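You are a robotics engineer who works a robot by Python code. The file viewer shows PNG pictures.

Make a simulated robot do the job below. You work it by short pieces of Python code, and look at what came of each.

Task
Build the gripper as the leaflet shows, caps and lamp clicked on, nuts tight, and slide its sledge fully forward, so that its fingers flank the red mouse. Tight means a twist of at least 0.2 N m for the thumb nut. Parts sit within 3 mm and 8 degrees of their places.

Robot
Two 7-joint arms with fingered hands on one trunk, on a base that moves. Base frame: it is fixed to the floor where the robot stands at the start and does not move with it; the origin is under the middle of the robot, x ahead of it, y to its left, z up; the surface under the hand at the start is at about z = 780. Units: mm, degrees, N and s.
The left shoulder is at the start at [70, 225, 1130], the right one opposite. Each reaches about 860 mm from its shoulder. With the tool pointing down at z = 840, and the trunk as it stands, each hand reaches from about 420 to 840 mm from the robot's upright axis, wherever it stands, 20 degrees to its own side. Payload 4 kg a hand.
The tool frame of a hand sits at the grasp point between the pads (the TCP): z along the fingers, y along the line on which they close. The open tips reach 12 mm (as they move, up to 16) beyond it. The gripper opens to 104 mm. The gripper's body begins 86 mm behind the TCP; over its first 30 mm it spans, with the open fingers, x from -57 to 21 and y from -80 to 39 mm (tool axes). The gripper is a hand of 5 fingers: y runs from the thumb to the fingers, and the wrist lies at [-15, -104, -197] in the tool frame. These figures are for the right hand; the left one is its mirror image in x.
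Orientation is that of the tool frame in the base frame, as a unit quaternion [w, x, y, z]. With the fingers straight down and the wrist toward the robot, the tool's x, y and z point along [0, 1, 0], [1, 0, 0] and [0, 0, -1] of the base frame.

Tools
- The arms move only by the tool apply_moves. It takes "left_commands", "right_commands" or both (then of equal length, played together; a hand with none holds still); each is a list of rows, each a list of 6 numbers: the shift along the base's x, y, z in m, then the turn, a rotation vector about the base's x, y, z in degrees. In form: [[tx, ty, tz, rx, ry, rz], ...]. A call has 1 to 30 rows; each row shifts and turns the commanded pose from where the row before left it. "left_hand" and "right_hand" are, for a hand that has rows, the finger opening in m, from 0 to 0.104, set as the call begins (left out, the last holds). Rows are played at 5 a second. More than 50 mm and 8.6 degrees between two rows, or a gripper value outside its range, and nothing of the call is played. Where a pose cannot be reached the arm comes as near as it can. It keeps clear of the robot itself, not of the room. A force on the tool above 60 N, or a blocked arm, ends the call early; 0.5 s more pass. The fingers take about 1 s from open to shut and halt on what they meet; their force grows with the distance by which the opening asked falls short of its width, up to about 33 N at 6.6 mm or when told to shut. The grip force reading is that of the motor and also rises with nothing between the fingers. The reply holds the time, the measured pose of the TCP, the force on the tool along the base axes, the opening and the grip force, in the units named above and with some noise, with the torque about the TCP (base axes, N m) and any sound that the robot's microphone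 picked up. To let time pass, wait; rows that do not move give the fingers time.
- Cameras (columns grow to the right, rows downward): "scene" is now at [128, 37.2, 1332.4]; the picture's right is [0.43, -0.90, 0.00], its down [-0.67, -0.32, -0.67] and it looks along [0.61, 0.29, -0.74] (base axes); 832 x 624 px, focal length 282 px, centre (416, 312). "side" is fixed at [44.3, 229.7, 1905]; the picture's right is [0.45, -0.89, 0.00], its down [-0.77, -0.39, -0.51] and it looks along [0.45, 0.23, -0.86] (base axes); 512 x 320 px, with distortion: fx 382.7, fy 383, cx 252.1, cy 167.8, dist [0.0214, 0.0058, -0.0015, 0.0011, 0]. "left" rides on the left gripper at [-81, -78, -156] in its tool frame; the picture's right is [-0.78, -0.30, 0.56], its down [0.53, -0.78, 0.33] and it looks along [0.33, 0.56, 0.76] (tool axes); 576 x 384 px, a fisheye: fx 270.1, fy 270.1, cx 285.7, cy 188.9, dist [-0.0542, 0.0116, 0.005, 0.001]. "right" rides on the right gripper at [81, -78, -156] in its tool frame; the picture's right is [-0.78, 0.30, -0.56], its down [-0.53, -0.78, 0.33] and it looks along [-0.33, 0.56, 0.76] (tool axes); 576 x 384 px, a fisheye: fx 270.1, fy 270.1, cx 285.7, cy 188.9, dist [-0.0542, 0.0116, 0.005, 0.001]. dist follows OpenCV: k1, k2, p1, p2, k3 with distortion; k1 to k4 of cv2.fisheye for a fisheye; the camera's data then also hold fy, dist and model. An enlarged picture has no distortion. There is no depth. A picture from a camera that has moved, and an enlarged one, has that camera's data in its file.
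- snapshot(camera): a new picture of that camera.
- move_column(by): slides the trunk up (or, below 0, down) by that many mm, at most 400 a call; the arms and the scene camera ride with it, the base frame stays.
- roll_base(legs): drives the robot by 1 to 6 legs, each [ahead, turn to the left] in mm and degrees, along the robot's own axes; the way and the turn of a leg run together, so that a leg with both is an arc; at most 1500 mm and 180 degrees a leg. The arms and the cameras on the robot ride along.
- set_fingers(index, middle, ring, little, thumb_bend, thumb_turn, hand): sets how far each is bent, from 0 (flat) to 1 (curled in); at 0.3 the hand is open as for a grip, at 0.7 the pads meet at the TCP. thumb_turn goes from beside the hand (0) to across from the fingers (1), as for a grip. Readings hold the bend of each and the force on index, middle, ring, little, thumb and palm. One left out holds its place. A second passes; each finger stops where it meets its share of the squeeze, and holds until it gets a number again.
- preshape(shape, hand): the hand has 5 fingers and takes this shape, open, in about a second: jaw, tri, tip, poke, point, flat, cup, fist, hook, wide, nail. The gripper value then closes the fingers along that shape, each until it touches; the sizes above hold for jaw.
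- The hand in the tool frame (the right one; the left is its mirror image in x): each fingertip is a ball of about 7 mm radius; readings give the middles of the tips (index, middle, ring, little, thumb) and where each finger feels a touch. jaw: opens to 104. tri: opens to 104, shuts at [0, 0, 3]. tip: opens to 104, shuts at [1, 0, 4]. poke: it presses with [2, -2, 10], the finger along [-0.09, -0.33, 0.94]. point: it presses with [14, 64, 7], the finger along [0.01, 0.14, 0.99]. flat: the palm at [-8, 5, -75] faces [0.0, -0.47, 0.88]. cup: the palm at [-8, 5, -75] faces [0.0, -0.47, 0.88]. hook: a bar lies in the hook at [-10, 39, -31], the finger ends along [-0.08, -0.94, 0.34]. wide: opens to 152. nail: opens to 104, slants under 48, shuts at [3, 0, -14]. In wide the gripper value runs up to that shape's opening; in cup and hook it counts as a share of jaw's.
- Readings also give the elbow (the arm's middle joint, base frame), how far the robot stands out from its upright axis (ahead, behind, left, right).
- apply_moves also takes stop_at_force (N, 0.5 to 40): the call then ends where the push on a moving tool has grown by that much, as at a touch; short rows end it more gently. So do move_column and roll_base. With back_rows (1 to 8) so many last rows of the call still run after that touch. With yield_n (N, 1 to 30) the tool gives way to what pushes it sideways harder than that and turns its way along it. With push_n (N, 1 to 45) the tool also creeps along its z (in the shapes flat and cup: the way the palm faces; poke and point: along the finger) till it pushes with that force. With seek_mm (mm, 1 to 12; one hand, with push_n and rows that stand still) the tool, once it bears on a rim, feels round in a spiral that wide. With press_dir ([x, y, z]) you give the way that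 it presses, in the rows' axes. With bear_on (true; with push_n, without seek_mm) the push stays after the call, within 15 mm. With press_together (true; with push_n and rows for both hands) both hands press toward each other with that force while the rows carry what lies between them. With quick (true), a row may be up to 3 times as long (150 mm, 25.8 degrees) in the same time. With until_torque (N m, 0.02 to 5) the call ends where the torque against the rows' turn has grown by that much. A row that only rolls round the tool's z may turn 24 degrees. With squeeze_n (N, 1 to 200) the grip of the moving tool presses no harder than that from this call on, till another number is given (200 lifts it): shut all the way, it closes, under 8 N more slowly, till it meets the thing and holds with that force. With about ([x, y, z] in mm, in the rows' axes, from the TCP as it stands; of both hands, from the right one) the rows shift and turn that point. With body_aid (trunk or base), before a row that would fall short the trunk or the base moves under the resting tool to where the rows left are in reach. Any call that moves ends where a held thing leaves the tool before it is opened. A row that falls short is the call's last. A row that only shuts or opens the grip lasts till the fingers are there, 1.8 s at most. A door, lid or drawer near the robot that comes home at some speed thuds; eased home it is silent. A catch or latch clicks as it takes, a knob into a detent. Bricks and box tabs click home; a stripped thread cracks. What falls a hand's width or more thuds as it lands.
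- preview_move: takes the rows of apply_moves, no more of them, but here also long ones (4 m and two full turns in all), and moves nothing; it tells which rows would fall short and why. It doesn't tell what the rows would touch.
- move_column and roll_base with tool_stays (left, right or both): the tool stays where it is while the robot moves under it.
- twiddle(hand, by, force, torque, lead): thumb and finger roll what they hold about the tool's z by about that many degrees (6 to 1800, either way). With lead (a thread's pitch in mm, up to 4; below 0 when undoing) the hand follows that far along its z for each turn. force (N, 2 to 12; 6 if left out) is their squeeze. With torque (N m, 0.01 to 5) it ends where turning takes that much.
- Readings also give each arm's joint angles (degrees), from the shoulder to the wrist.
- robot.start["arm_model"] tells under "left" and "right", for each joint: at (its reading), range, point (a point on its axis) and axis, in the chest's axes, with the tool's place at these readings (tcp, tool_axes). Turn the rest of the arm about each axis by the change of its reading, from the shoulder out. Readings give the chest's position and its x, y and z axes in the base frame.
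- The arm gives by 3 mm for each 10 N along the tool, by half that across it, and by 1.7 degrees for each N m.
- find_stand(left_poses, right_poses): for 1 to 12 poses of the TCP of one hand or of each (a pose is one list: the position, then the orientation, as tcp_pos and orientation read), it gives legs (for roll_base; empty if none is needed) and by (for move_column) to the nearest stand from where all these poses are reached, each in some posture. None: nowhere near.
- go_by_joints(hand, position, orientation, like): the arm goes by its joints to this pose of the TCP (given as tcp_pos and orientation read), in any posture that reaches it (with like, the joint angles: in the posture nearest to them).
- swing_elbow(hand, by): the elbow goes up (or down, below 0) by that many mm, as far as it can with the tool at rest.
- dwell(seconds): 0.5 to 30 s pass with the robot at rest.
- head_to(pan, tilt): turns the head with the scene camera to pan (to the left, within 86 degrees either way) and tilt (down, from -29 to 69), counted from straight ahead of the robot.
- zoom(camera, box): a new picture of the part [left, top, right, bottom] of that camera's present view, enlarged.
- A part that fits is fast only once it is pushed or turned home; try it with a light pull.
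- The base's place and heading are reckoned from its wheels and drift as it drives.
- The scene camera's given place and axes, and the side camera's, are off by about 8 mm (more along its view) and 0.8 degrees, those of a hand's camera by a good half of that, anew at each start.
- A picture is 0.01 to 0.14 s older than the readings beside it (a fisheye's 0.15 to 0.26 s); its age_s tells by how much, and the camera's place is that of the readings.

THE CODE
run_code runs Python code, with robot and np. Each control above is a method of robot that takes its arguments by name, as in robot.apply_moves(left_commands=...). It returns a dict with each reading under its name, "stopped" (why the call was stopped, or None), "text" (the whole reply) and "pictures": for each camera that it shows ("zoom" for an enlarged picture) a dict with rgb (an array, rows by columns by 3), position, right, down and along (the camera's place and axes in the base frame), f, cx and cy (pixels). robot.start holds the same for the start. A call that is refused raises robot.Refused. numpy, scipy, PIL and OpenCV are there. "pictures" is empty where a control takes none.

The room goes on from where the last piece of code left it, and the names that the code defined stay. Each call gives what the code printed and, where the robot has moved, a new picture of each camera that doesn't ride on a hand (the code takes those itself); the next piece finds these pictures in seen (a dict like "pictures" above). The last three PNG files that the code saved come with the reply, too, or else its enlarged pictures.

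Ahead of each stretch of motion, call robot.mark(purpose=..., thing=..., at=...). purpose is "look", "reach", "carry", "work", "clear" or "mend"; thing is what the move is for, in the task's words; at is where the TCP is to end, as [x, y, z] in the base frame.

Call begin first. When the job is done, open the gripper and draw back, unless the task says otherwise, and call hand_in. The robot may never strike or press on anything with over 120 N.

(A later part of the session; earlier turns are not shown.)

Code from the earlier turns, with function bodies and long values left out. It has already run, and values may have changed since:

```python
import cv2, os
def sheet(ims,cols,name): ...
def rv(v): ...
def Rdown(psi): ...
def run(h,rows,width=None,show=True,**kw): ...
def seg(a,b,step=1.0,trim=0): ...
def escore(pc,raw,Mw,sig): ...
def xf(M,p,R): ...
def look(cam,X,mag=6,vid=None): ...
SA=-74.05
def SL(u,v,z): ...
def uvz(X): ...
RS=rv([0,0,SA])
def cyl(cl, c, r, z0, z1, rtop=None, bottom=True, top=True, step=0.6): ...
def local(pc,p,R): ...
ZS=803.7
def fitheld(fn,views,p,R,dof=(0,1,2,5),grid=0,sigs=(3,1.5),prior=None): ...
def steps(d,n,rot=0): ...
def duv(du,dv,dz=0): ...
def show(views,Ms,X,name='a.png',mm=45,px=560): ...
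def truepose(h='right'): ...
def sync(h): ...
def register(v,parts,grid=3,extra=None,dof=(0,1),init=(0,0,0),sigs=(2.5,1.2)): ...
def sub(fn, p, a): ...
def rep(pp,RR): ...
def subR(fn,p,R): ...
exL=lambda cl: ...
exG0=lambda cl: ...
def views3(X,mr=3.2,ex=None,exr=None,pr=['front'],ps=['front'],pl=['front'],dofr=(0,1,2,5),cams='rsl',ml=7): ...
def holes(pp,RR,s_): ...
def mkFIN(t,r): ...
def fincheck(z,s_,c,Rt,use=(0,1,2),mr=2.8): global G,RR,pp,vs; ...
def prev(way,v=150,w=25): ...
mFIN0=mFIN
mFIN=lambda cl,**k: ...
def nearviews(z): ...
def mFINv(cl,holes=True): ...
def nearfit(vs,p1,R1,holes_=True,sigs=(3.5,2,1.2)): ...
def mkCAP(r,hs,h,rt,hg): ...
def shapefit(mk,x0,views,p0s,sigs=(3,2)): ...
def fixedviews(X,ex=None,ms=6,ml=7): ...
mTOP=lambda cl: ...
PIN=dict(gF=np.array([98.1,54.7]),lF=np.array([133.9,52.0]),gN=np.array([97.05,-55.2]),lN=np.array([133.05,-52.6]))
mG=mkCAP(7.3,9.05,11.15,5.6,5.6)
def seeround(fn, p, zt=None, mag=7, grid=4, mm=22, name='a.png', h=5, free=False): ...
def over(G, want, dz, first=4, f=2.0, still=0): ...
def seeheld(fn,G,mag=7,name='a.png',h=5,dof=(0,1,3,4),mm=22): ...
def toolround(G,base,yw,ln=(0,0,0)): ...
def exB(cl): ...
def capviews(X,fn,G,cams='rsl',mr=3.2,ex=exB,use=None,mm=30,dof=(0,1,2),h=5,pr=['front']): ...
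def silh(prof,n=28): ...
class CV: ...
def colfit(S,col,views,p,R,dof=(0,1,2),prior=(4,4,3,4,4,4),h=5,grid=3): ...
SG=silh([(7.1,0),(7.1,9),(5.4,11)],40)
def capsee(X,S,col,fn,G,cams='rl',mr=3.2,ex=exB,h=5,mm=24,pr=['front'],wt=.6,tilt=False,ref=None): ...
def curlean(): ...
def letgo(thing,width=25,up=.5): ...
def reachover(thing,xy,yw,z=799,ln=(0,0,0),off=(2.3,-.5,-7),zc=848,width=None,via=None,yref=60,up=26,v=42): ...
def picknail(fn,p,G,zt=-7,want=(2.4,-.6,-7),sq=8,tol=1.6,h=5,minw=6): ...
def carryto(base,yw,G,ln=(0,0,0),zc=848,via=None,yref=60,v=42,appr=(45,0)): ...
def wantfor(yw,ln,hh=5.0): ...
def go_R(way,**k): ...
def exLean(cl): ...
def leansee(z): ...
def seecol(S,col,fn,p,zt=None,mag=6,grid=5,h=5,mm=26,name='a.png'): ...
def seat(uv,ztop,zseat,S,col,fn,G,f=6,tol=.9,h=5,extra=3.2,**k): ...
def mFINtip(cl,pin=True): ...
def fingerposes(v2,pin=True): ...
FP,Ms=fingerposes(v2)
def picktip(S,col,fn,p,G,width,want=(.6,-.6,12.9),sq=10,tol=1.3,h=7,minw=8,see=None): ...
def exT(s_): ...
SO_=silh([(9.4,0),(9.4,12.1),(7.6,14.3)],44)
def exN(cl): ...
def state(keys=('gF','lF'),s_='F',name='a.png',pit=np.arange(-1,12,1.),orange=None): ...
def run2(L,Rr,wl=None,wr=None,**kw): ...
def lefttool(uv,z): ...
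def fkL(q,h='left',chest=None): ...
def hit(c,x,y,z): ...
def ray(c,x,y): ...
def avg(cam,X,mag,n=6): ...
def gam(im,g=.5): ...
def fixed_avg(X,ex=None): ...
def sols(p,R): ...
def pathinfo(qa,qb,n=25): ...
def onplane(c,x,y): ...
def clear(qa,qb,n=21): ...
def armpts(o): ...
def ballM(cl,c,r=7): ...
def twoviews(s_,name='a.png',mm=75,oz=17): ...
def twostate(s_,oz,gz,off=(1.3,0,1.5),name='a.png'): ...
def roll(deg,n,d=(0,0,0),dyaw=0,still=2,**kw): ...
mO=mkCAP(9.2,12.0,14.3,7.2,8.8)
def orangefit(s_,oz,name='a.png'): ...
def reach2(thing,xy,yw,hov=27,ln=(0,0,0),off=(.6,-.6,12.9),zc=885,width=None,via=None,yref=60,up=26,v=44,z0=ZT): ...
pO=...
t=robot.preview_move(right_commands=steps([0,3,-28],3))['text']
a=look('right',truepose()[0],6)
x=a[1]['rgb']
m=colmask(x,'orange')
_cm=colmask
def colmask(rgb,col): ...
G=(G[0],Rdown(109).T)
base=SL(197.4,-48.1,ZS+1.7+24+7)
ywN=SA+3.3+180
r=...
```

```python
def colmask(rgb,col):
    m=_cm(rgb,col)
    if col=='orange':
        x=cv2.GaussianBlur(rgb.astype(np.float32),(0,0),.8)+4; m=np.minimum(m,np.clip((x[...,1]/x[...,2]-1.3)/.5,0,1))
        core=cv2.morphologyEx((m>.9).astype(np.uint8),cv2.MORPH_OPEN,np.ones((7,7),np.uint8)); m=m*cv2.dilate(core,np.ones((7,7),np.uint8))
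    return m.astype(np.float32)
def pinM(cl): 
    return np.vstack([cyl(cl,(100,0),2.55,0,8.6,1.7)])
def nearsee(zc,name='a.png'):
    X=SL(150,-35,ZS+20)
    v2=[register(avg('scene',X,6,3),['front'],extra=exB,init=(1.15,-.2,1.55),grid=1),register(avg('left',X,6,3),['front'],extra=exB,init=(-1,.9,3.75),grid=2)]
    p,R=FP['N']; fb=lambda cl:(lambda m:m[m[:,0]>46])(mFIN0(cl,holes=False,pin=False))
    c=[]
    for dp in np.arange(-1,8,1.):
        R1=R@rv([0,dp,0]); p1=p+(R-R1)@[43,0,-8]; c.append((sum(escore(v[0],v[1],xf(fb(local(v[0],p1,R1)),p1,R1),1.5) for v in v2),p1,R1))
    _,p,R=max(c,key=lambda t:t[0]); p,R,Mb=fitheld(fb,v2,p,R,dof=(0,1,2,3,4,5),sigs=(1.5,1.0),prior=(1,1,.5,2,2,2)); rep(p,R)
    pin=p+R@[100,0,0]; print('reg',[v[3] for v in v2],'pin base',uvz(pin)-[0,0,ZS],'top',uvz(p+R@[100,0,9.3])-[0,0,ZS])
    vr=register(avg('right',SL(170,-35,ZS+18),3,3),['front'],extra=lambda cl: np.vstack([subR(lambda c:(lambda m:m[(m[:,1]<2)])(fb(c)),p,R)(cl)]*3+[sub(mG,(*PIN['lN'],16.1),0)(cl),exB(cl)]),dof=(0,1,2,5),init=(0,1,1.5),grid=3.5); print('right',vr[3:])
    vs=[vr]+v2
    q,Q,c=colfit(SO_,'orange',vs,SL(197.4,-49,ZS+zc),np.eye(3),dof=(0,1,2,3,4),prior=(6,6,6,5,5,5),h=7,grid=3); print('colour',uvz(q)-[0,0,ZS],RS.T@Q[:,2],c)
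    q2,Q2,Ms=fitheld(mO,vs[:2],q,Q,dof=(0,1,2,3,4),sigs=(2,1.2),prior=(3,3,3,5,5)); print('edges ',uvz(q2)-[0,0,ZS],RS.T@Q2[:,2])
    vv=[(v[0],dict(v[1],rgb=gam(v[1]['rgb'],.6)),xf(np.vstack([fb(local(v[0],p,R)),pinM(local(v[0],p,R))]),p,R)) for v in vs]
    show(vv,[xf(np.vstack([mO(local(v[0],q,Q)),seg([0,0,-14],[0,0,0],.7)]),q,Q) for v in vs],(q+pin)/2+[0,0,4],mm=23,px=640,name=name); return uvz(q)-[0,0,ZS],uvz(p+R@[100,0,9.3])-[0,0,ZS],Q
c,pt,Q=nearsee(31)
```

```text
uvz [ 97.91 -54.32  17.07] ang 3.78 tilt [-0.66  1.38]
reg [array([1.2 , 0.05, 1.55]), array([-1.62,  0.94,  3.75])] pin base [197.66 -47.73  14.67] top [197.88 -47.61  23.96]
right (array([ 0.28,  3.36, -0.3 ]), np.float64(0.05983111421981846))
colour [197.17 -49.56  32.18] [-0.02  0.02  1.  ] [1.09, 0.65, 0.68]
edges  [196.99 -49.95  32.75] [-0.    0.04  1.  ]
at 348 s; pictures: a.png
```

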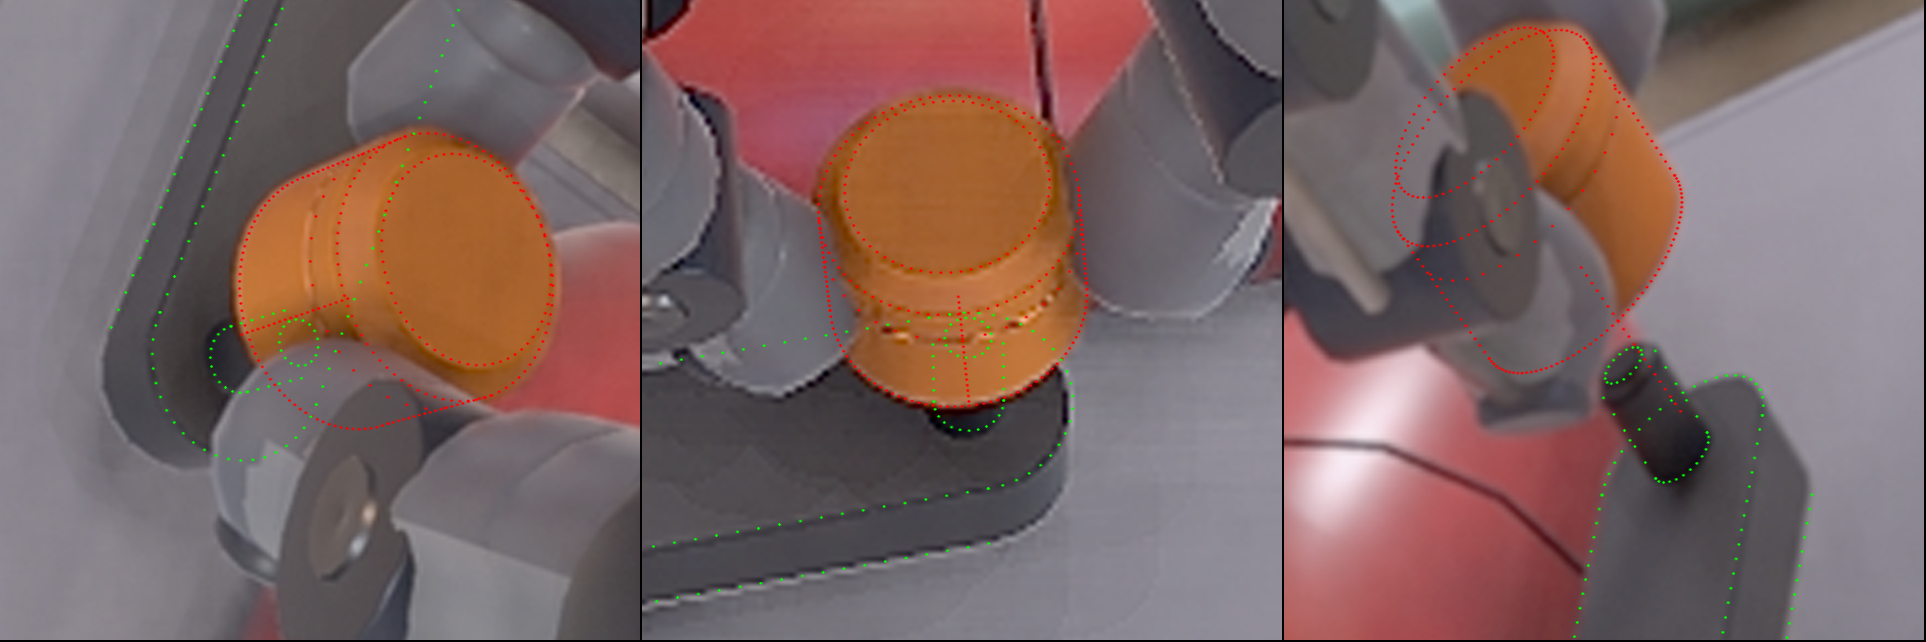

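```python
r=run('right',steps(duv(.55,1.4,-5.3),2)+[[0]*6]*2); c,pt,Q=nearsee(26)
```

```text
t=348.4 stop=None p=[504.6 521.5 843.7] yaw=109.56 tilt=[ 0.04 -0.23] F=[0.4, 0.0, 0.4] T=[-0.02, -0.01, -0.03] w=14.4 g=9.9 ff=[9.0, 0.0, 0.0, 0.0, 8.9, 0.0]
   q=[54.3, 43.9, -70.3, 103.0, 86.0, -58.8, -38.4] chest z=1193.2
   >> right joints allow a turn about the tool's z of: [120.0, -160.0]
   cmd-meas [ 1.49  0.41 -0.6 ]
uvz [ 97.81 -54.02  16.86] ang 3.54 tilt [-0.92  1.27]
reg [array([ 1.13, -0.01,  1.55]), array([-1.54,  0.64,  3.75])] pin base [197.59 -47.84  14.65] top [197.79 -47.68  23.94]
right (array([-1.05,  2.87, -0.44]), np.float64(0.1927747721204014))
colour [198.54 -47.55  26.28] [-0.02  0.06  1.  ] [1.43, 0.59, 0.69]
edges  [198.52 -47.65  26.72] [-0.01  0.03  1.  ]
at 348 s; pictures: scene, side, a.png
```

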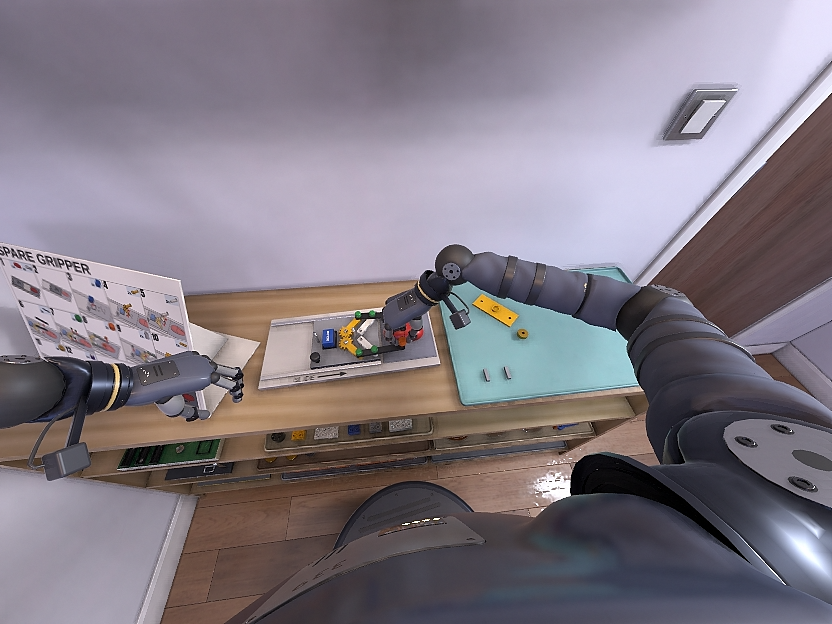

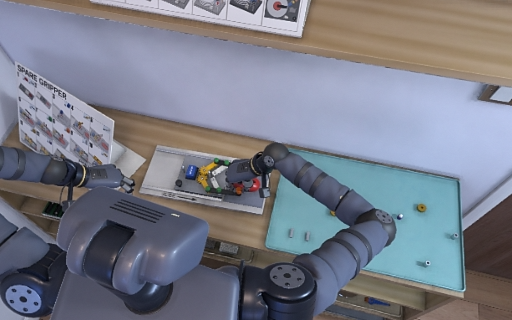

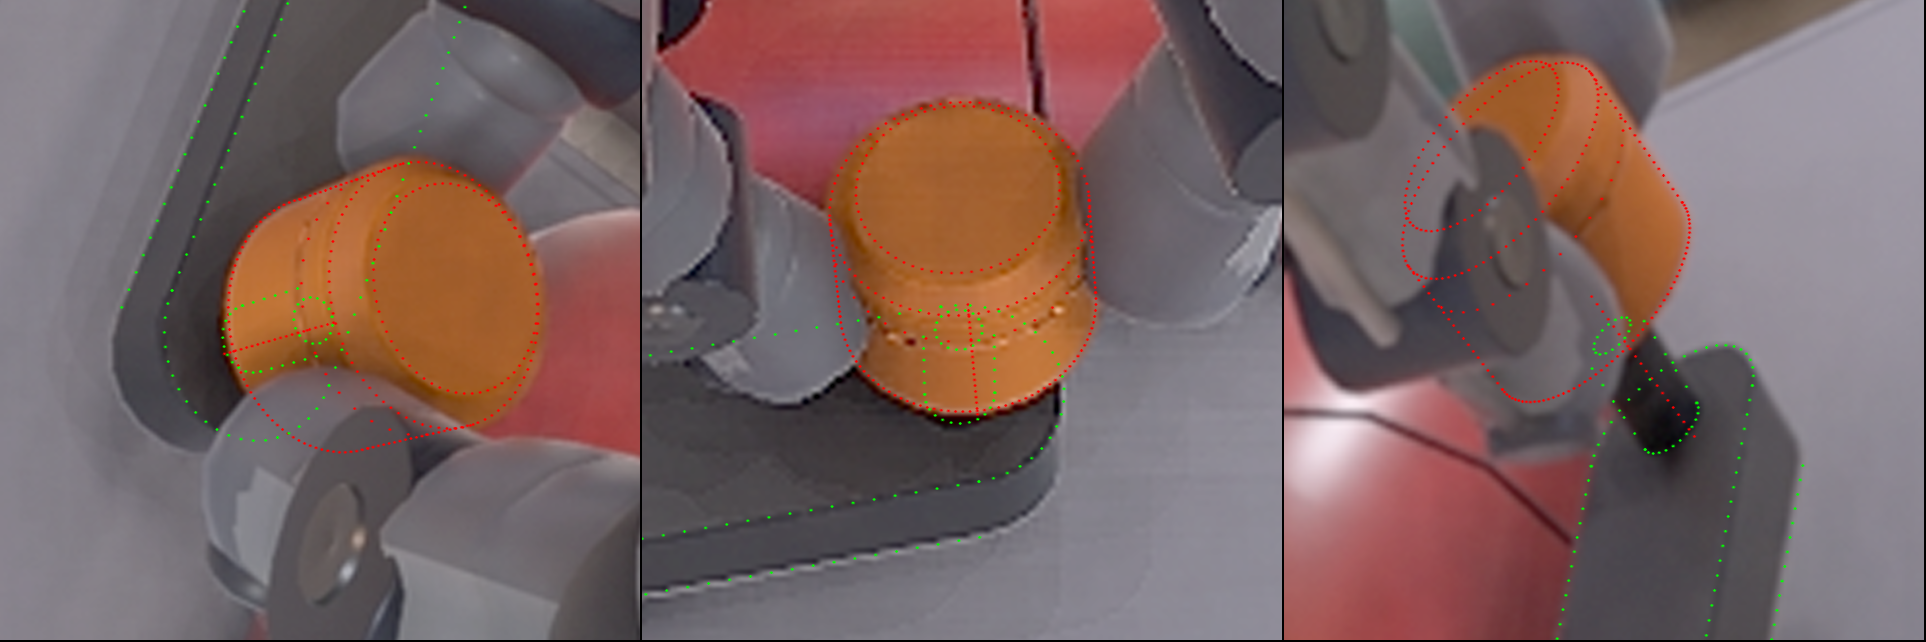

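```python
r=run('right',steps(duv(-.25,0,-1.5),1)+steps([0,0,-4.2],4)+[[0]*6]*2,stop_at_force=1.5); print(r.get('right_mean force')); c,pt,Q=nearsee(21); print('engaged',pt[2]-c[2])
```

```text
t=350.0 stop=None p=[506.3 521.8 836.1] yaw=109.56 tilt=[ 0.02 -0.11] F=[-0.6, 0.6, 0.5] T=[0.0, 0.01, -0.03] w=14.4 g=10.2 ff=[9.0, 0.1, 0.0, 0.0, 8.9, 0.0]
   q=[53.7, 43.8, -70.5, 102.4, 85.8, -58.3, -39.0] chest z=1193.2
   >> right joints allow a turn about the tool's z of: [120.0, -160.0]
   cmd-meas [-0.28  0.35  1.3 ]
[0.2, -0.19, 0.49]
uvz [ 99.94 -52.65  17.9 ] ang 3.34 tilt [-1.22  4.21]
reg [array([ 1.46, -0.01,  1.55]), array([-0.12, -0.1 ,  3.75])] pin base [199.5  -46.84  10.57] top [200.17 -46.6   19.84]
right (array([-2.56, -8.9 ,  9.32]), np.float64(0.8702378213606607))
colour [197.98 -50.16  24.57] [-0.05 -0.1   0.99] [2.55, 5.73, 4.25]
edges  [198.56 -52.04  28.27] [-0.02 -0.06  1.  ]
engaged -4.73423907441645
at 350 s; pictures: scene, side, a.png
```

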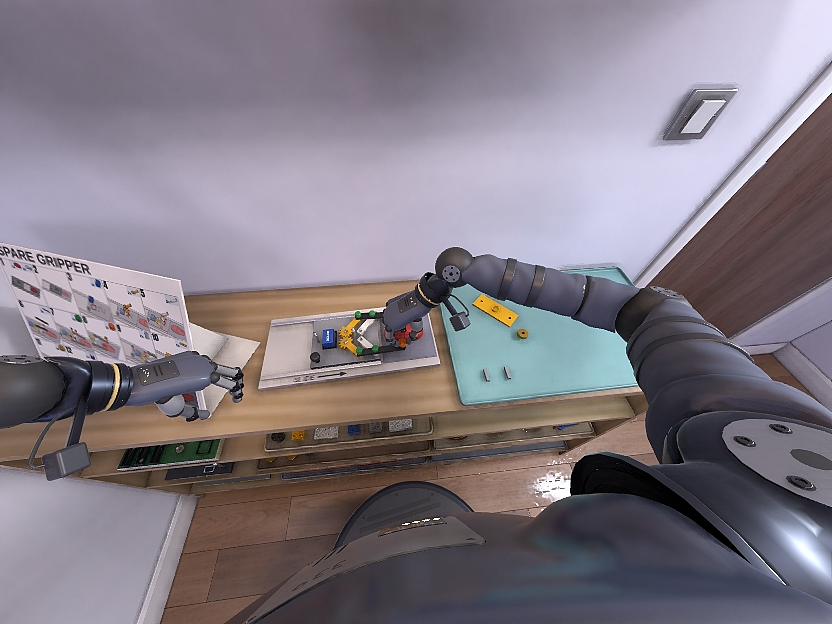

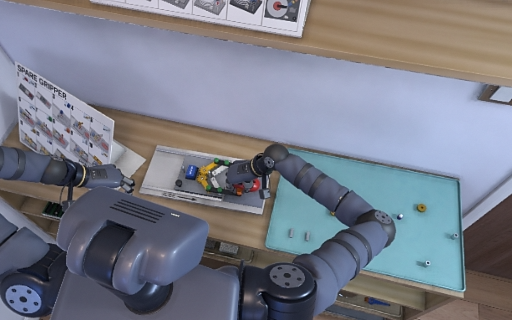

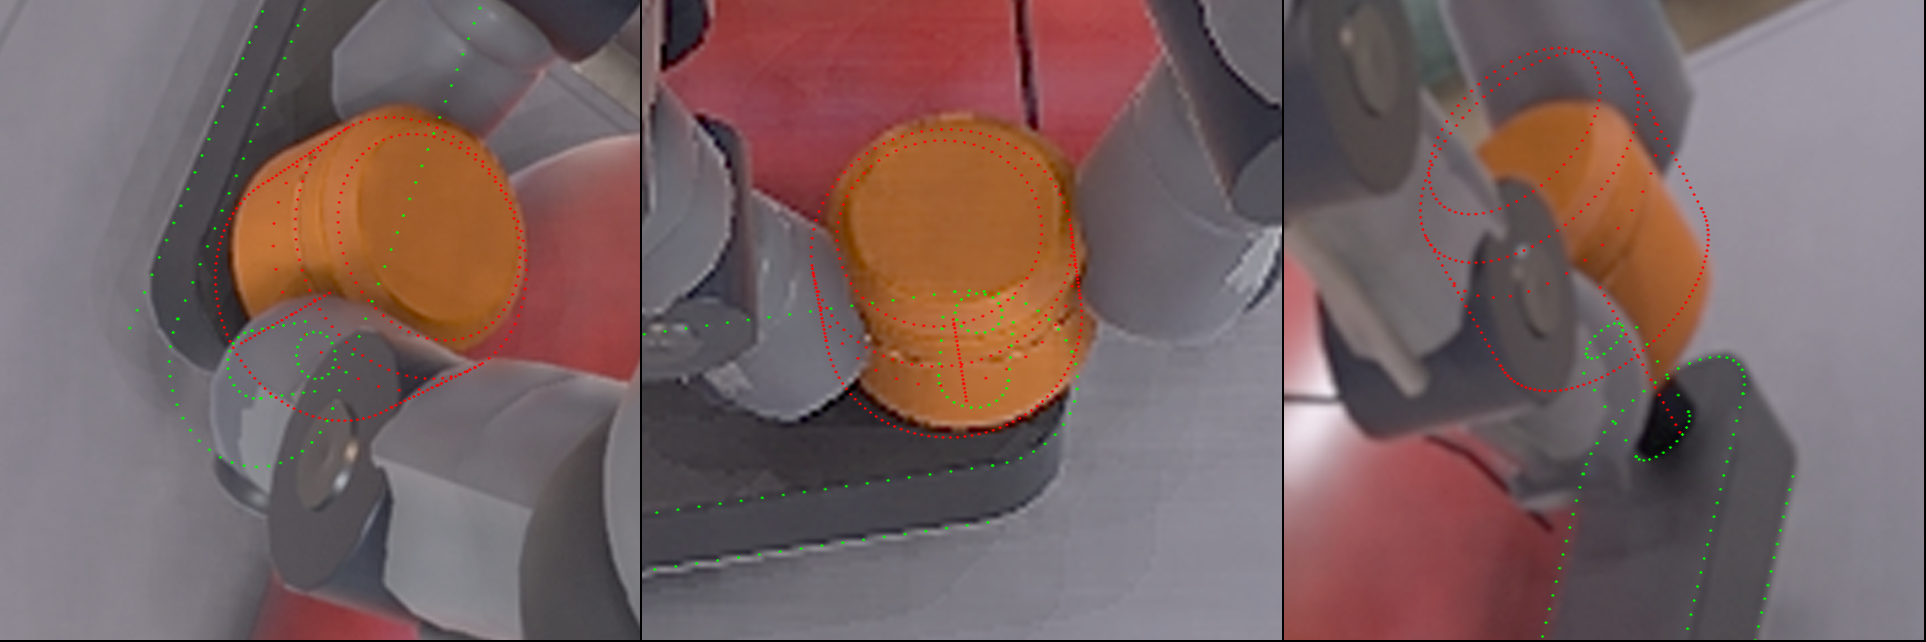

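```python
def nearsee(zc,name='a.png',rz=0):
    X=SL(150,-35,ZS+20); exF=lambda cl:(lambda M:M[M[:,1]>-22])(exB(cl))
    v2=[register(avg('scene',X,6,3),['front'],extra=exF,init=(1.15,-.1,1.55),grid=.5),register(avg('left',X,6,3),['front'],extra=exF,init=(-1.4,.8,3.75),grid=1)]
    p,R=FP['N']; fb=lambda cl:(lambda m:m[(m[:,0]>46)&~((m[:,1]>2)&(m[:,0]>72)&(m[:,0]<104))])(mFIN0(cl,holes=False,pin=False))
    c=[]
    for dp in np.arange(-1,10,1.):
        R1=R@rv([0,dp,0]); p1=p+(R-R1)@[43,0,-8]; c.append((sum(escore(v[0],v[1],xf(fb(local(v[0],p1,R1)),p1,R1),1.5) for v in v2),p1,R1))
    _,p,R=max(c,key=lambda t:t[0]); p,R,Mb=fitheld(fb,v2,p,R,dof=(0,1,2,3,4,5),sigs=(1.5,1.0),prior=(.6,1,.5,2,2,2)); rep(p,R)
    pin=p+R@[100,0,0]; print('reg',[v[3] for v in v2],'pin base',uvz(pin)-[0,0,ZS],'top',uvz(p+R@[100,0,9.3])-[0,0,ZS])
    vr=register(avg('right',SL(170,-35,ZS+18),3,3),[],extra=lambda cl: subR(lambda c:(lambda m:m[(m[:,1]<2)])(fb(c)),p,R)(cl),dof=(0,1),init=(0,2.5,rz),grid=3); print('right',vr[3:])
    vs=[vr]+v2
    q,Q,c=colfit(SO_,'orange',v2,SL(198,-48,ZS+zc),np.eye(3),dof=(0,1,2),prior=(6,6,6,5,5,5),h=7,grid=2); print('colour 2',uvz(q)-[0,0,ZS],c)
    q,Q,c=colfit(SO_,'orange',vs,q,np.eye(3),dof=(0,1,2,3,4),prior=(6,6,6,4,4,4),h=7,grid=1); print('colour 3',uvz(q)-[0,0,ZS],RS.T@Q[:,2],c,'on bar',R.T@(q-p))
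    vv=[(v[0],dict(v[1],rgb=gam(v[1]['rgb'],.6)),xf(np.vstack([fb(local(v[0],p,R)),pinM(local(v[0],p,R))]),p,R)) for v in vs]
    show(vv,[xf(np.vstack([mO(local(v[0],q,Q)),seg([0,0,-10],[0,0,0],.7)]),q,Q) for v in vs],(q+pin)/2+[0,0,4],mm=23,px=640,name=name)
    show(v2,Mb,SL(140,-45,ZS+16),mm=80,px=900,name='b.png'); return uvz(q)-[0,0,ZS],uvz(p+R@[100,0,9.3])-[0,0,ZS],Q
c,pt,Q=nearsee(20)
```

```text
uvz [ 99.74 -52.96  18.93] ang 3.42 tilt [-1.87  4.24]
reg [array([1.28, 0.04, 1.55]), array([-1.41,  0.55,  3.75])] pin base [199.29 -47.01  11.54] top [199.96 -46.67  20.8 ]
right (array([-2.18, -0.83,  0.  ]), np.float64(0.0))
colour 2 [198.96 -47.12  20.33] [0.56, 0.67]
colour 3 [198.93 -47.18  22.22] [-0.08  0.04  1.  ] [13.26, 5.69, 3.28] on bar [98.84 -0.5  10.61]
at 350 s; pictures: a.png, b.png
```

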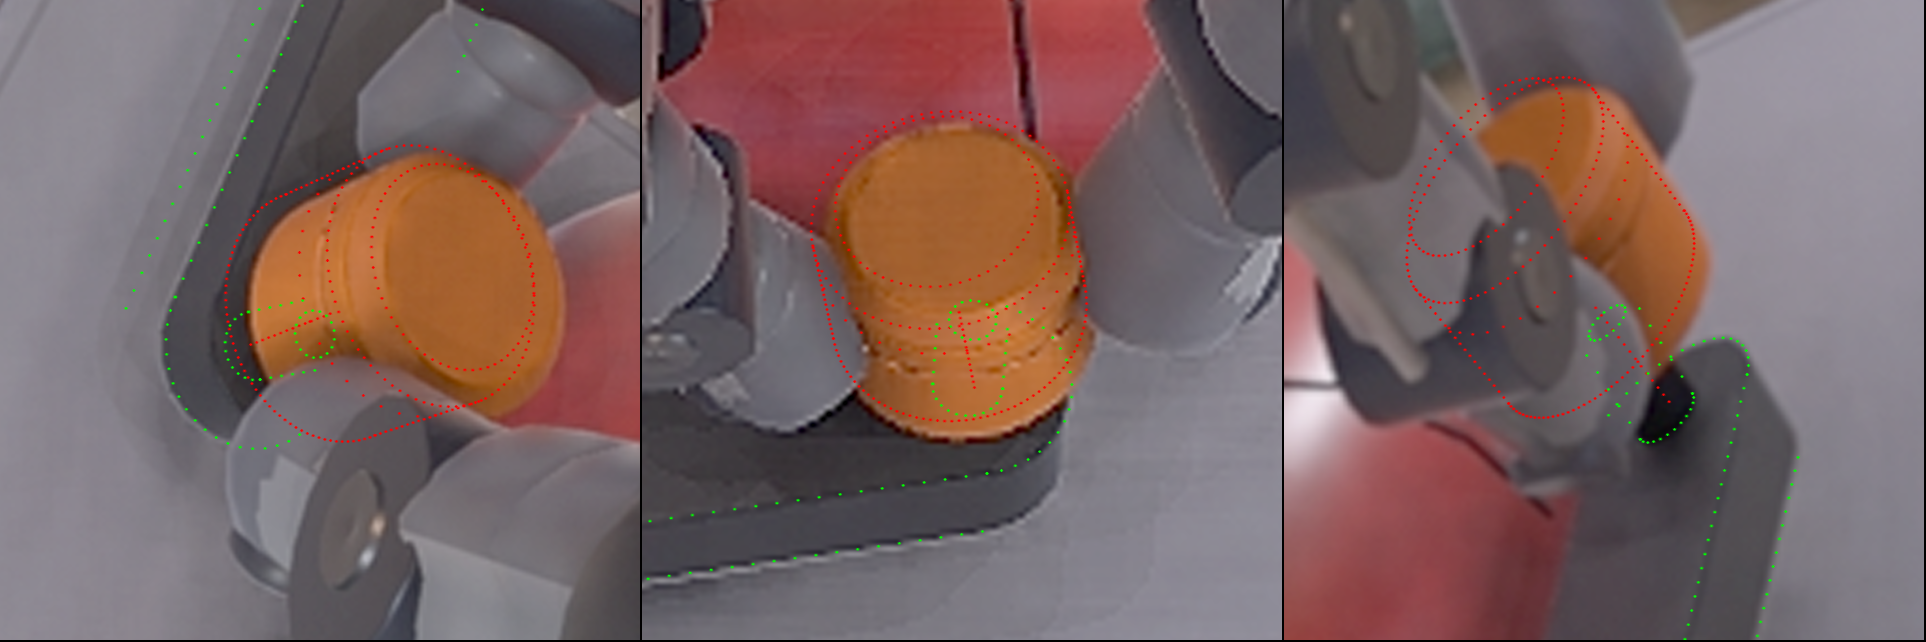

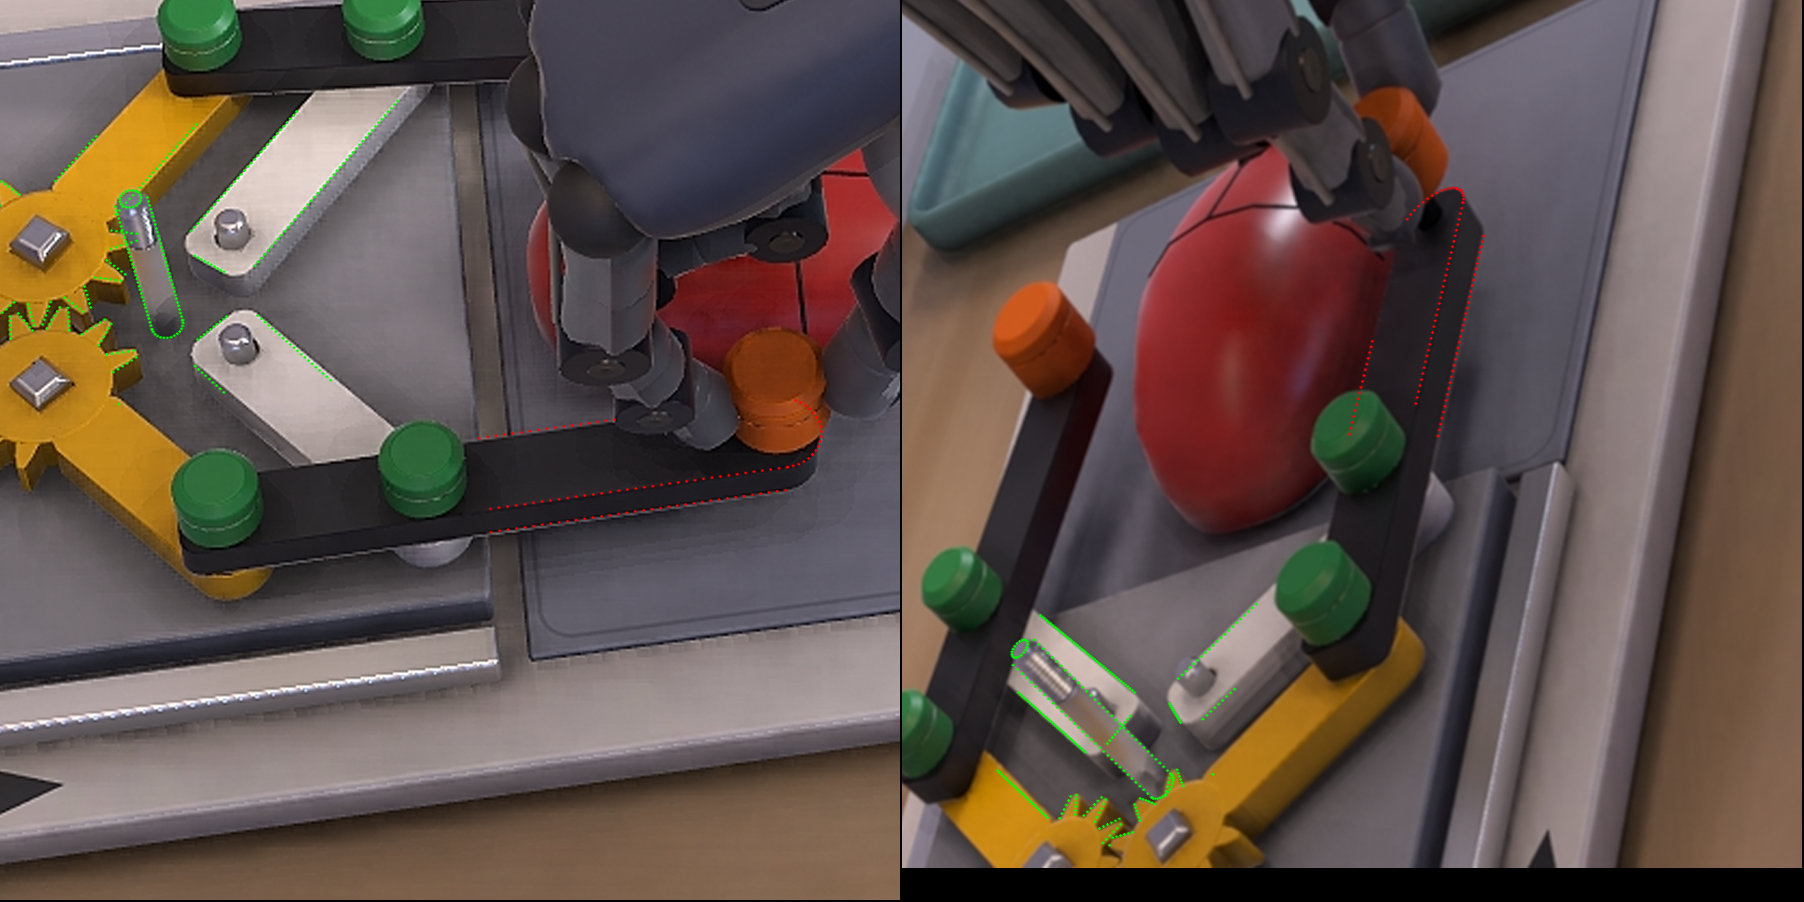

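```python
def nearsee2(zc,name='a.png'):
    X=SL(150,-35,ZS+20); exF=lambda cl:(lambda M:M[M[:,1]>-22])(exB(cl))
    v2=[register(avg('scene',X,6,3),['front'],extra=exF,init=(1.15,-.1,1.55),grid=.5),register(avg('left',X,6,3),['front'],extra=exF,init=(-1.4,.8,3.75),grid=1)]
    p,R=FP['N']; fb=lambda cl:(lambda m:m[(m[:,0]>46)&~((m[:,1]>2)&(m[:,0]>72)&(m[:,0]<104))])(mFIN0(cl,holes=False,pin=False))
    c=[]
    for dp in np.arange(-3,10,1.):
        R1=R@rv([0,dp,0]); p1=p+(R-R1)@[43,0,-8]; c.append((sum(escore(v[0],v[1],xf(fb(local(v[0],p1,R1)),p1,R1),1.5) for v in v2),p1,R1))
    _,p,R=max(c,key=lambda t:t[0]); p,R,Mb=fitheld(fb,v2,p,R,dof=(0,1,2,3,4,5),sigs=(1.5,1.0),prior=(.6,1,.5,2,2,2)); rep(p,R)
    pin=p+R@[100,0,0]; print('pin base',uvz(pin)-[0,0,ZS],'top',uvz(p+R@[100,0,9.3])-[0,0,ZS])
    q,Q,c=colfit(SO_,'orange',v2,SL(198.5,-47.5,ZS+zc),np.eye(3),dof=(0,1,2,3,4),prior=(6,6,6,3,3,3),h=7,grid=2); print('cap',uvz(q)-[0,0,ZS],'top',uvz(q+14.3*Q[:,2])-[0,0,ZS],c,'on bar',R.T@(q-p))
    Mg=[]
    for k in('gN','lN'):
        g,Qg,c=colfit(SG,'green',v2,SL(*PIN[k],ZS+17),np.eye(3),dof=(0,1,2,3,4),prior=(4,4,8,4,4,4),grid=1.5); print(k,uvz(g)-[0,0,ZS],'on bar',R.T@(g-p))
    vv=[(v[0],dict(v[1],rgb=gam(v[1]['rgb'],.6)),xf(np.vstack([fb(local(v[0],p,R)),pinM(local(v[0],p,R))]),p,R)) for v in v2]
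    show(vv,[xf(np.vstack([mO(local(v[0],q,Q)),seg([0,0,-10],[0,0,0],.7)]),q,Q) for v in v2],(q+pin)/2+[0,0,4],mm=26,px=760,name=name); return q,Q,p,R
r=run('right',steps(duv(.3,0,-2),3)+[[0]*6]*4,stop_at_force=1.5); print(r.get('right_mean force')); _=nearsee2(18.5)
```

```text
t=351.6 stop=None p=[506.9 521.9 836. ] yaw=109.56 tilt=[ 0.04 -0.23] F=[1.1, 0.4, 0.6] T=[0.01, 0.0, -0.01] w=14.4 g=10.6 ff=[9.0, 0.1, 0.0, 0.1, 8.7, 0.0]
   q=[53.6, 43.7, -70.5, 102.1, 85.9, -58.2, -39.4] chest z=1193.2
   >> right joints allow a turn about the tool's z of: [120.0, -160.0]
   cmd-meas [-0.8  -0.03 -0.6 ]
[-0.14, 0.11, 0.6]
uvz [100.1  -52.73  19.64] ang 3.77 tilt [-3.32  5.14]
pin base [199.49 -46.19  10.68] top [200.28 -45.59  19.92]
cap [199.11 -46.51  18.9 ] top [199.48 -45.92  33.18] [0.51, 0.67] on bar [98.87 -0.77  8.12]
gN [ 99.68 -53.14  19.1 ] on bar [-0.4  -0.35 -0.59]
lN [135.44 -50.99  16.33] on bar [35.53 -0.57 -0.16]
at 352 s; pictures: scene, side, a.png
```

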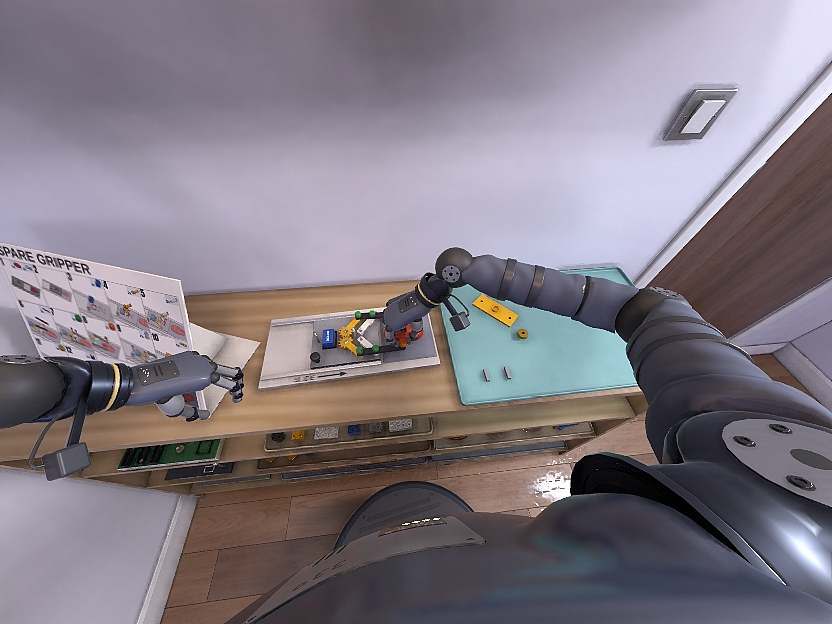

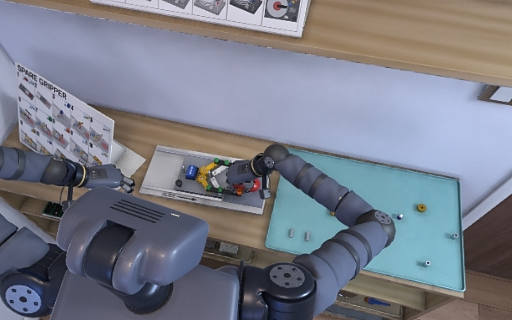

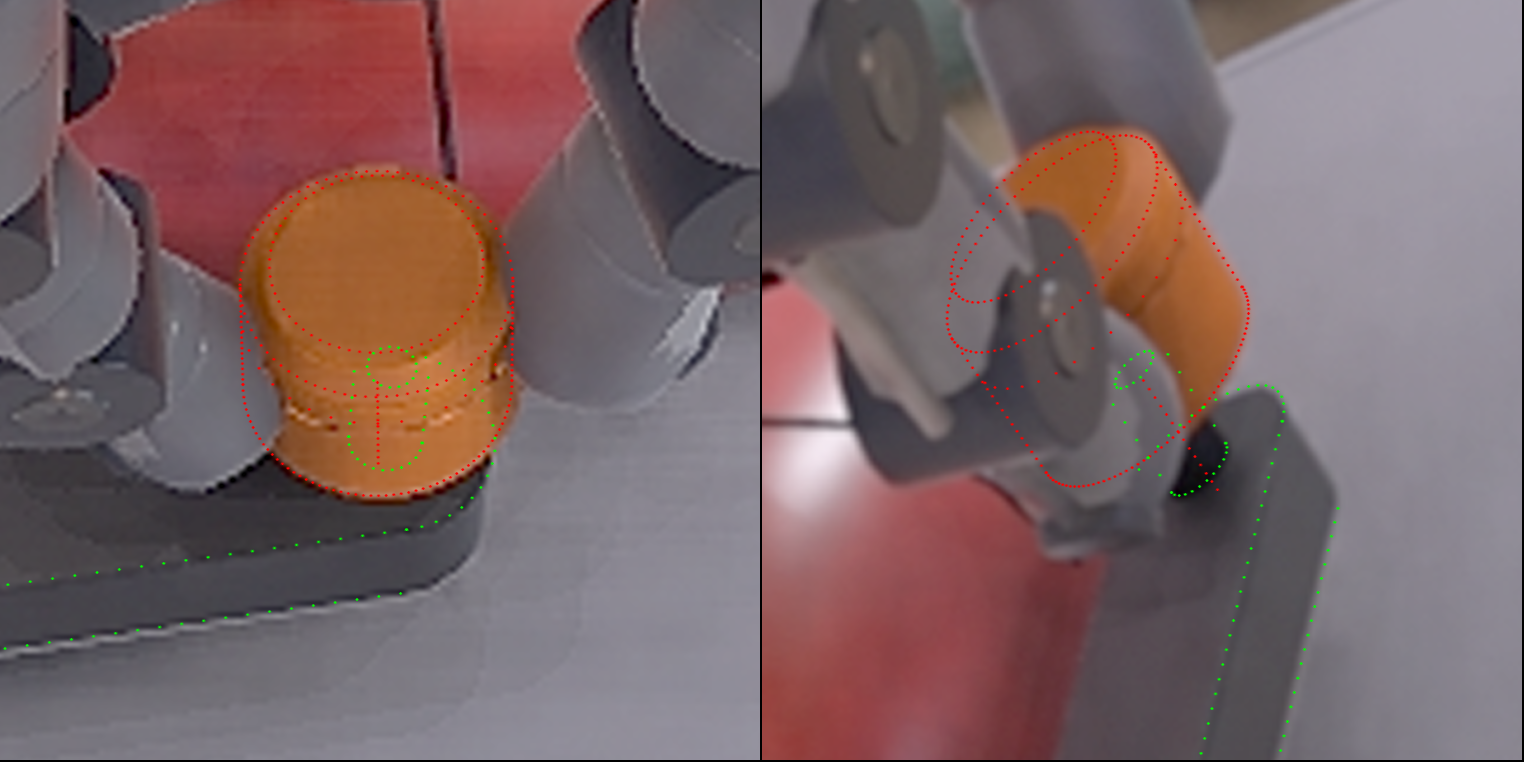

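```python
r=run('right',steps(duv(.3,0,-1.8),3)+[[0]*6]*4,stop_at_force=1.3); print(r.get('right_mean force')); _=nearsee2(17.3)
```

```text
t=353.2 stop=None p=[506.2 521.1 832.8] yaw=109.56 tilt=[ 0.04 -0.23] F=[0.3, 0.0, 1.8] T=[-0.02, -0.02, -0.01] w=13.8 g=10.0 ff=[9.5, 0.0, 0.0, 0.0, 8.8, 0.0]
   q=[53.4, 43.7, -70.6, 102.1, 85.7, -58.0, -39.4] chest z=1193.2
   >> right joints allow a turn about the tool's z of: [120.0, -160.0]
   cmd-meas [-0.02  0.48  0.8 ]
[-0.14, 0.54, 1.21]
uvz [ 98.91 -52.69  20.73] ang 3.22 tilt [-4.06  5.94]
pin base [198.22 -47.09  10.38] top [199.14 -46.38  19.61]
cap [199.57 -46.91  17.18] top [200.42 -47.01  31.46] [0.48, 0.72] on bar [100.66  -0.38   6.9 ]
gN [ 99.87 -52.72  19.85] on bar [ 1.04 -0.03 -0.78]
lN [135.57 -50.1   15.76] on bar [37.06  0.59 -1.1 ]
at 353 s; pictures: scene, side, a.png
```

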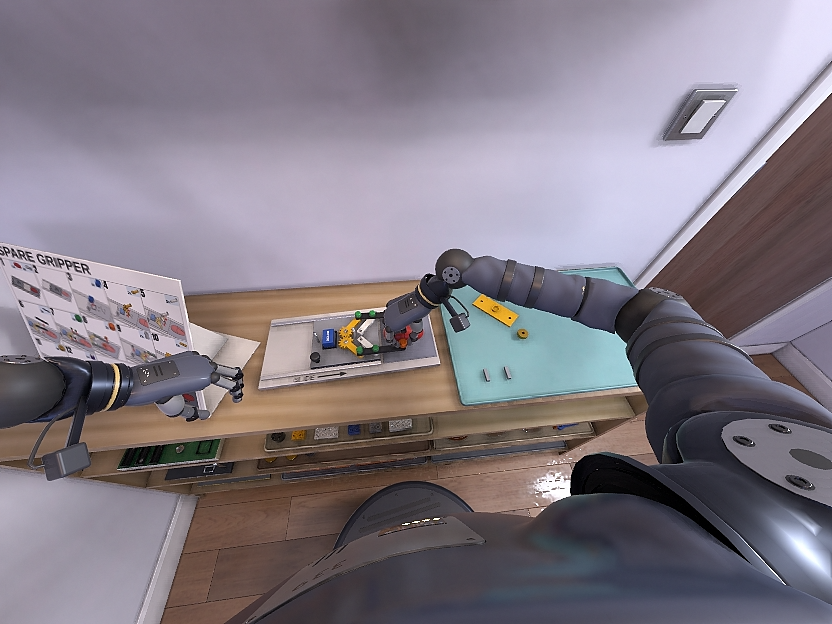

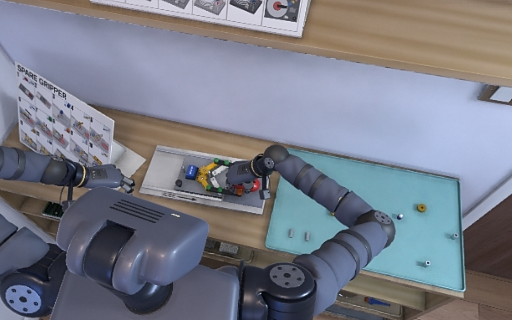

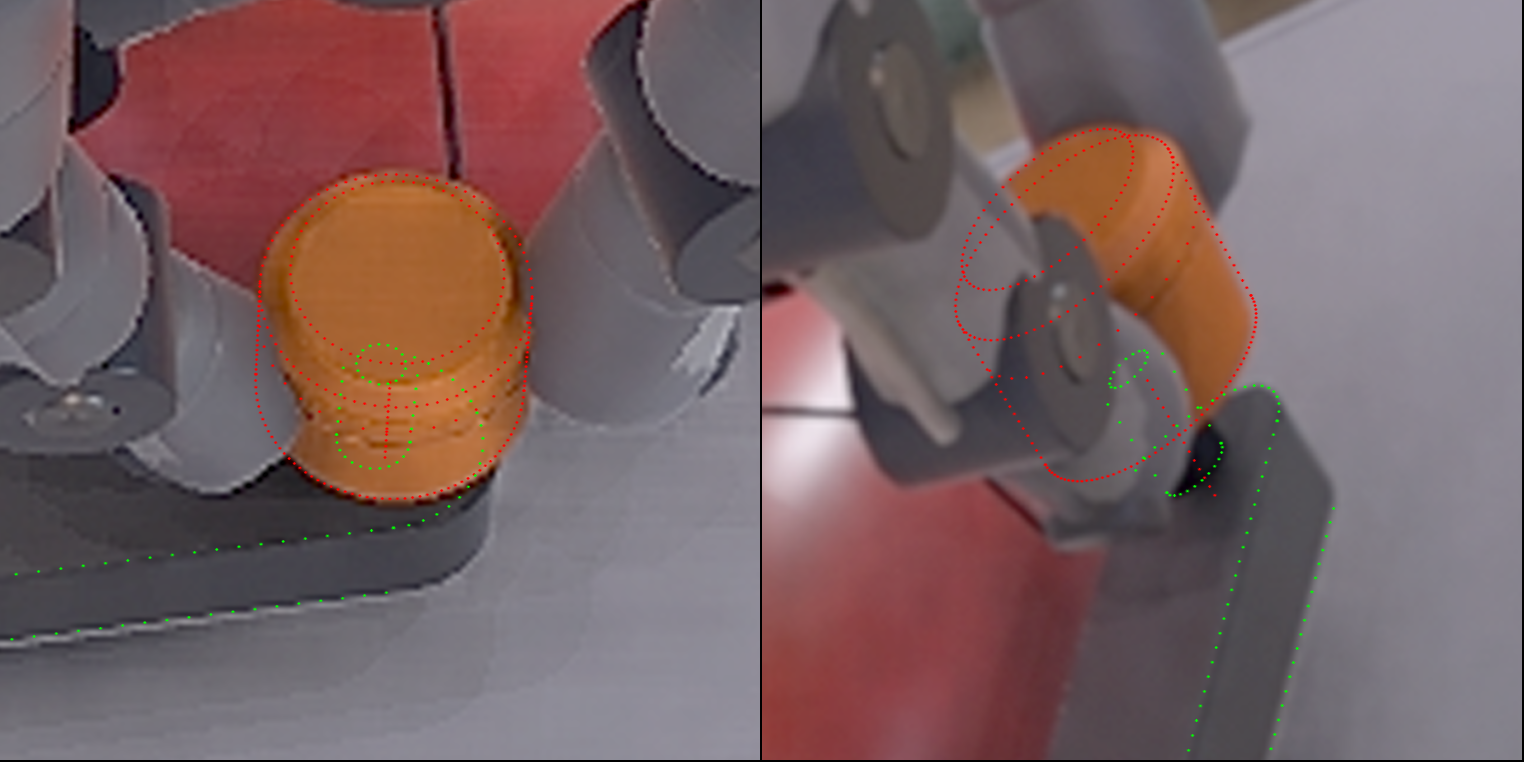

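```python
r=run('right',steps(duv(-1.2,-.6,4.2),2),show=False)
r=run('right',[[0]*6]*2,width=27,show=False); print(r['right_gripper_width'],r['right_finger forces'])
q,Q,p,R=nearsee2(22)
```

```text
28.4 [0.1, 0.0, 0.1, 0.0, 0.0, 0.0]
uvz [ 99.43 -53.42  16.33] ang 3.75 tilt [3.53 1.4 ]
pin base [199.19 -46.88  13.88] top [199.45 -47.43  23.16]
cap [198.51 -47.63  22.24] top [198.31 -48.05  36.53] [0.65, 0.67] on bar [99.07 -0.19  8.36]
gN [ 98.5  -54.3   16.49] on bar [-0.99 -0.81  0.19]
lN [134.55 -51.54  16.06] on bar [35.16 -0.38  0.61]
at 355 s; pictures: scene, side, a.png
```

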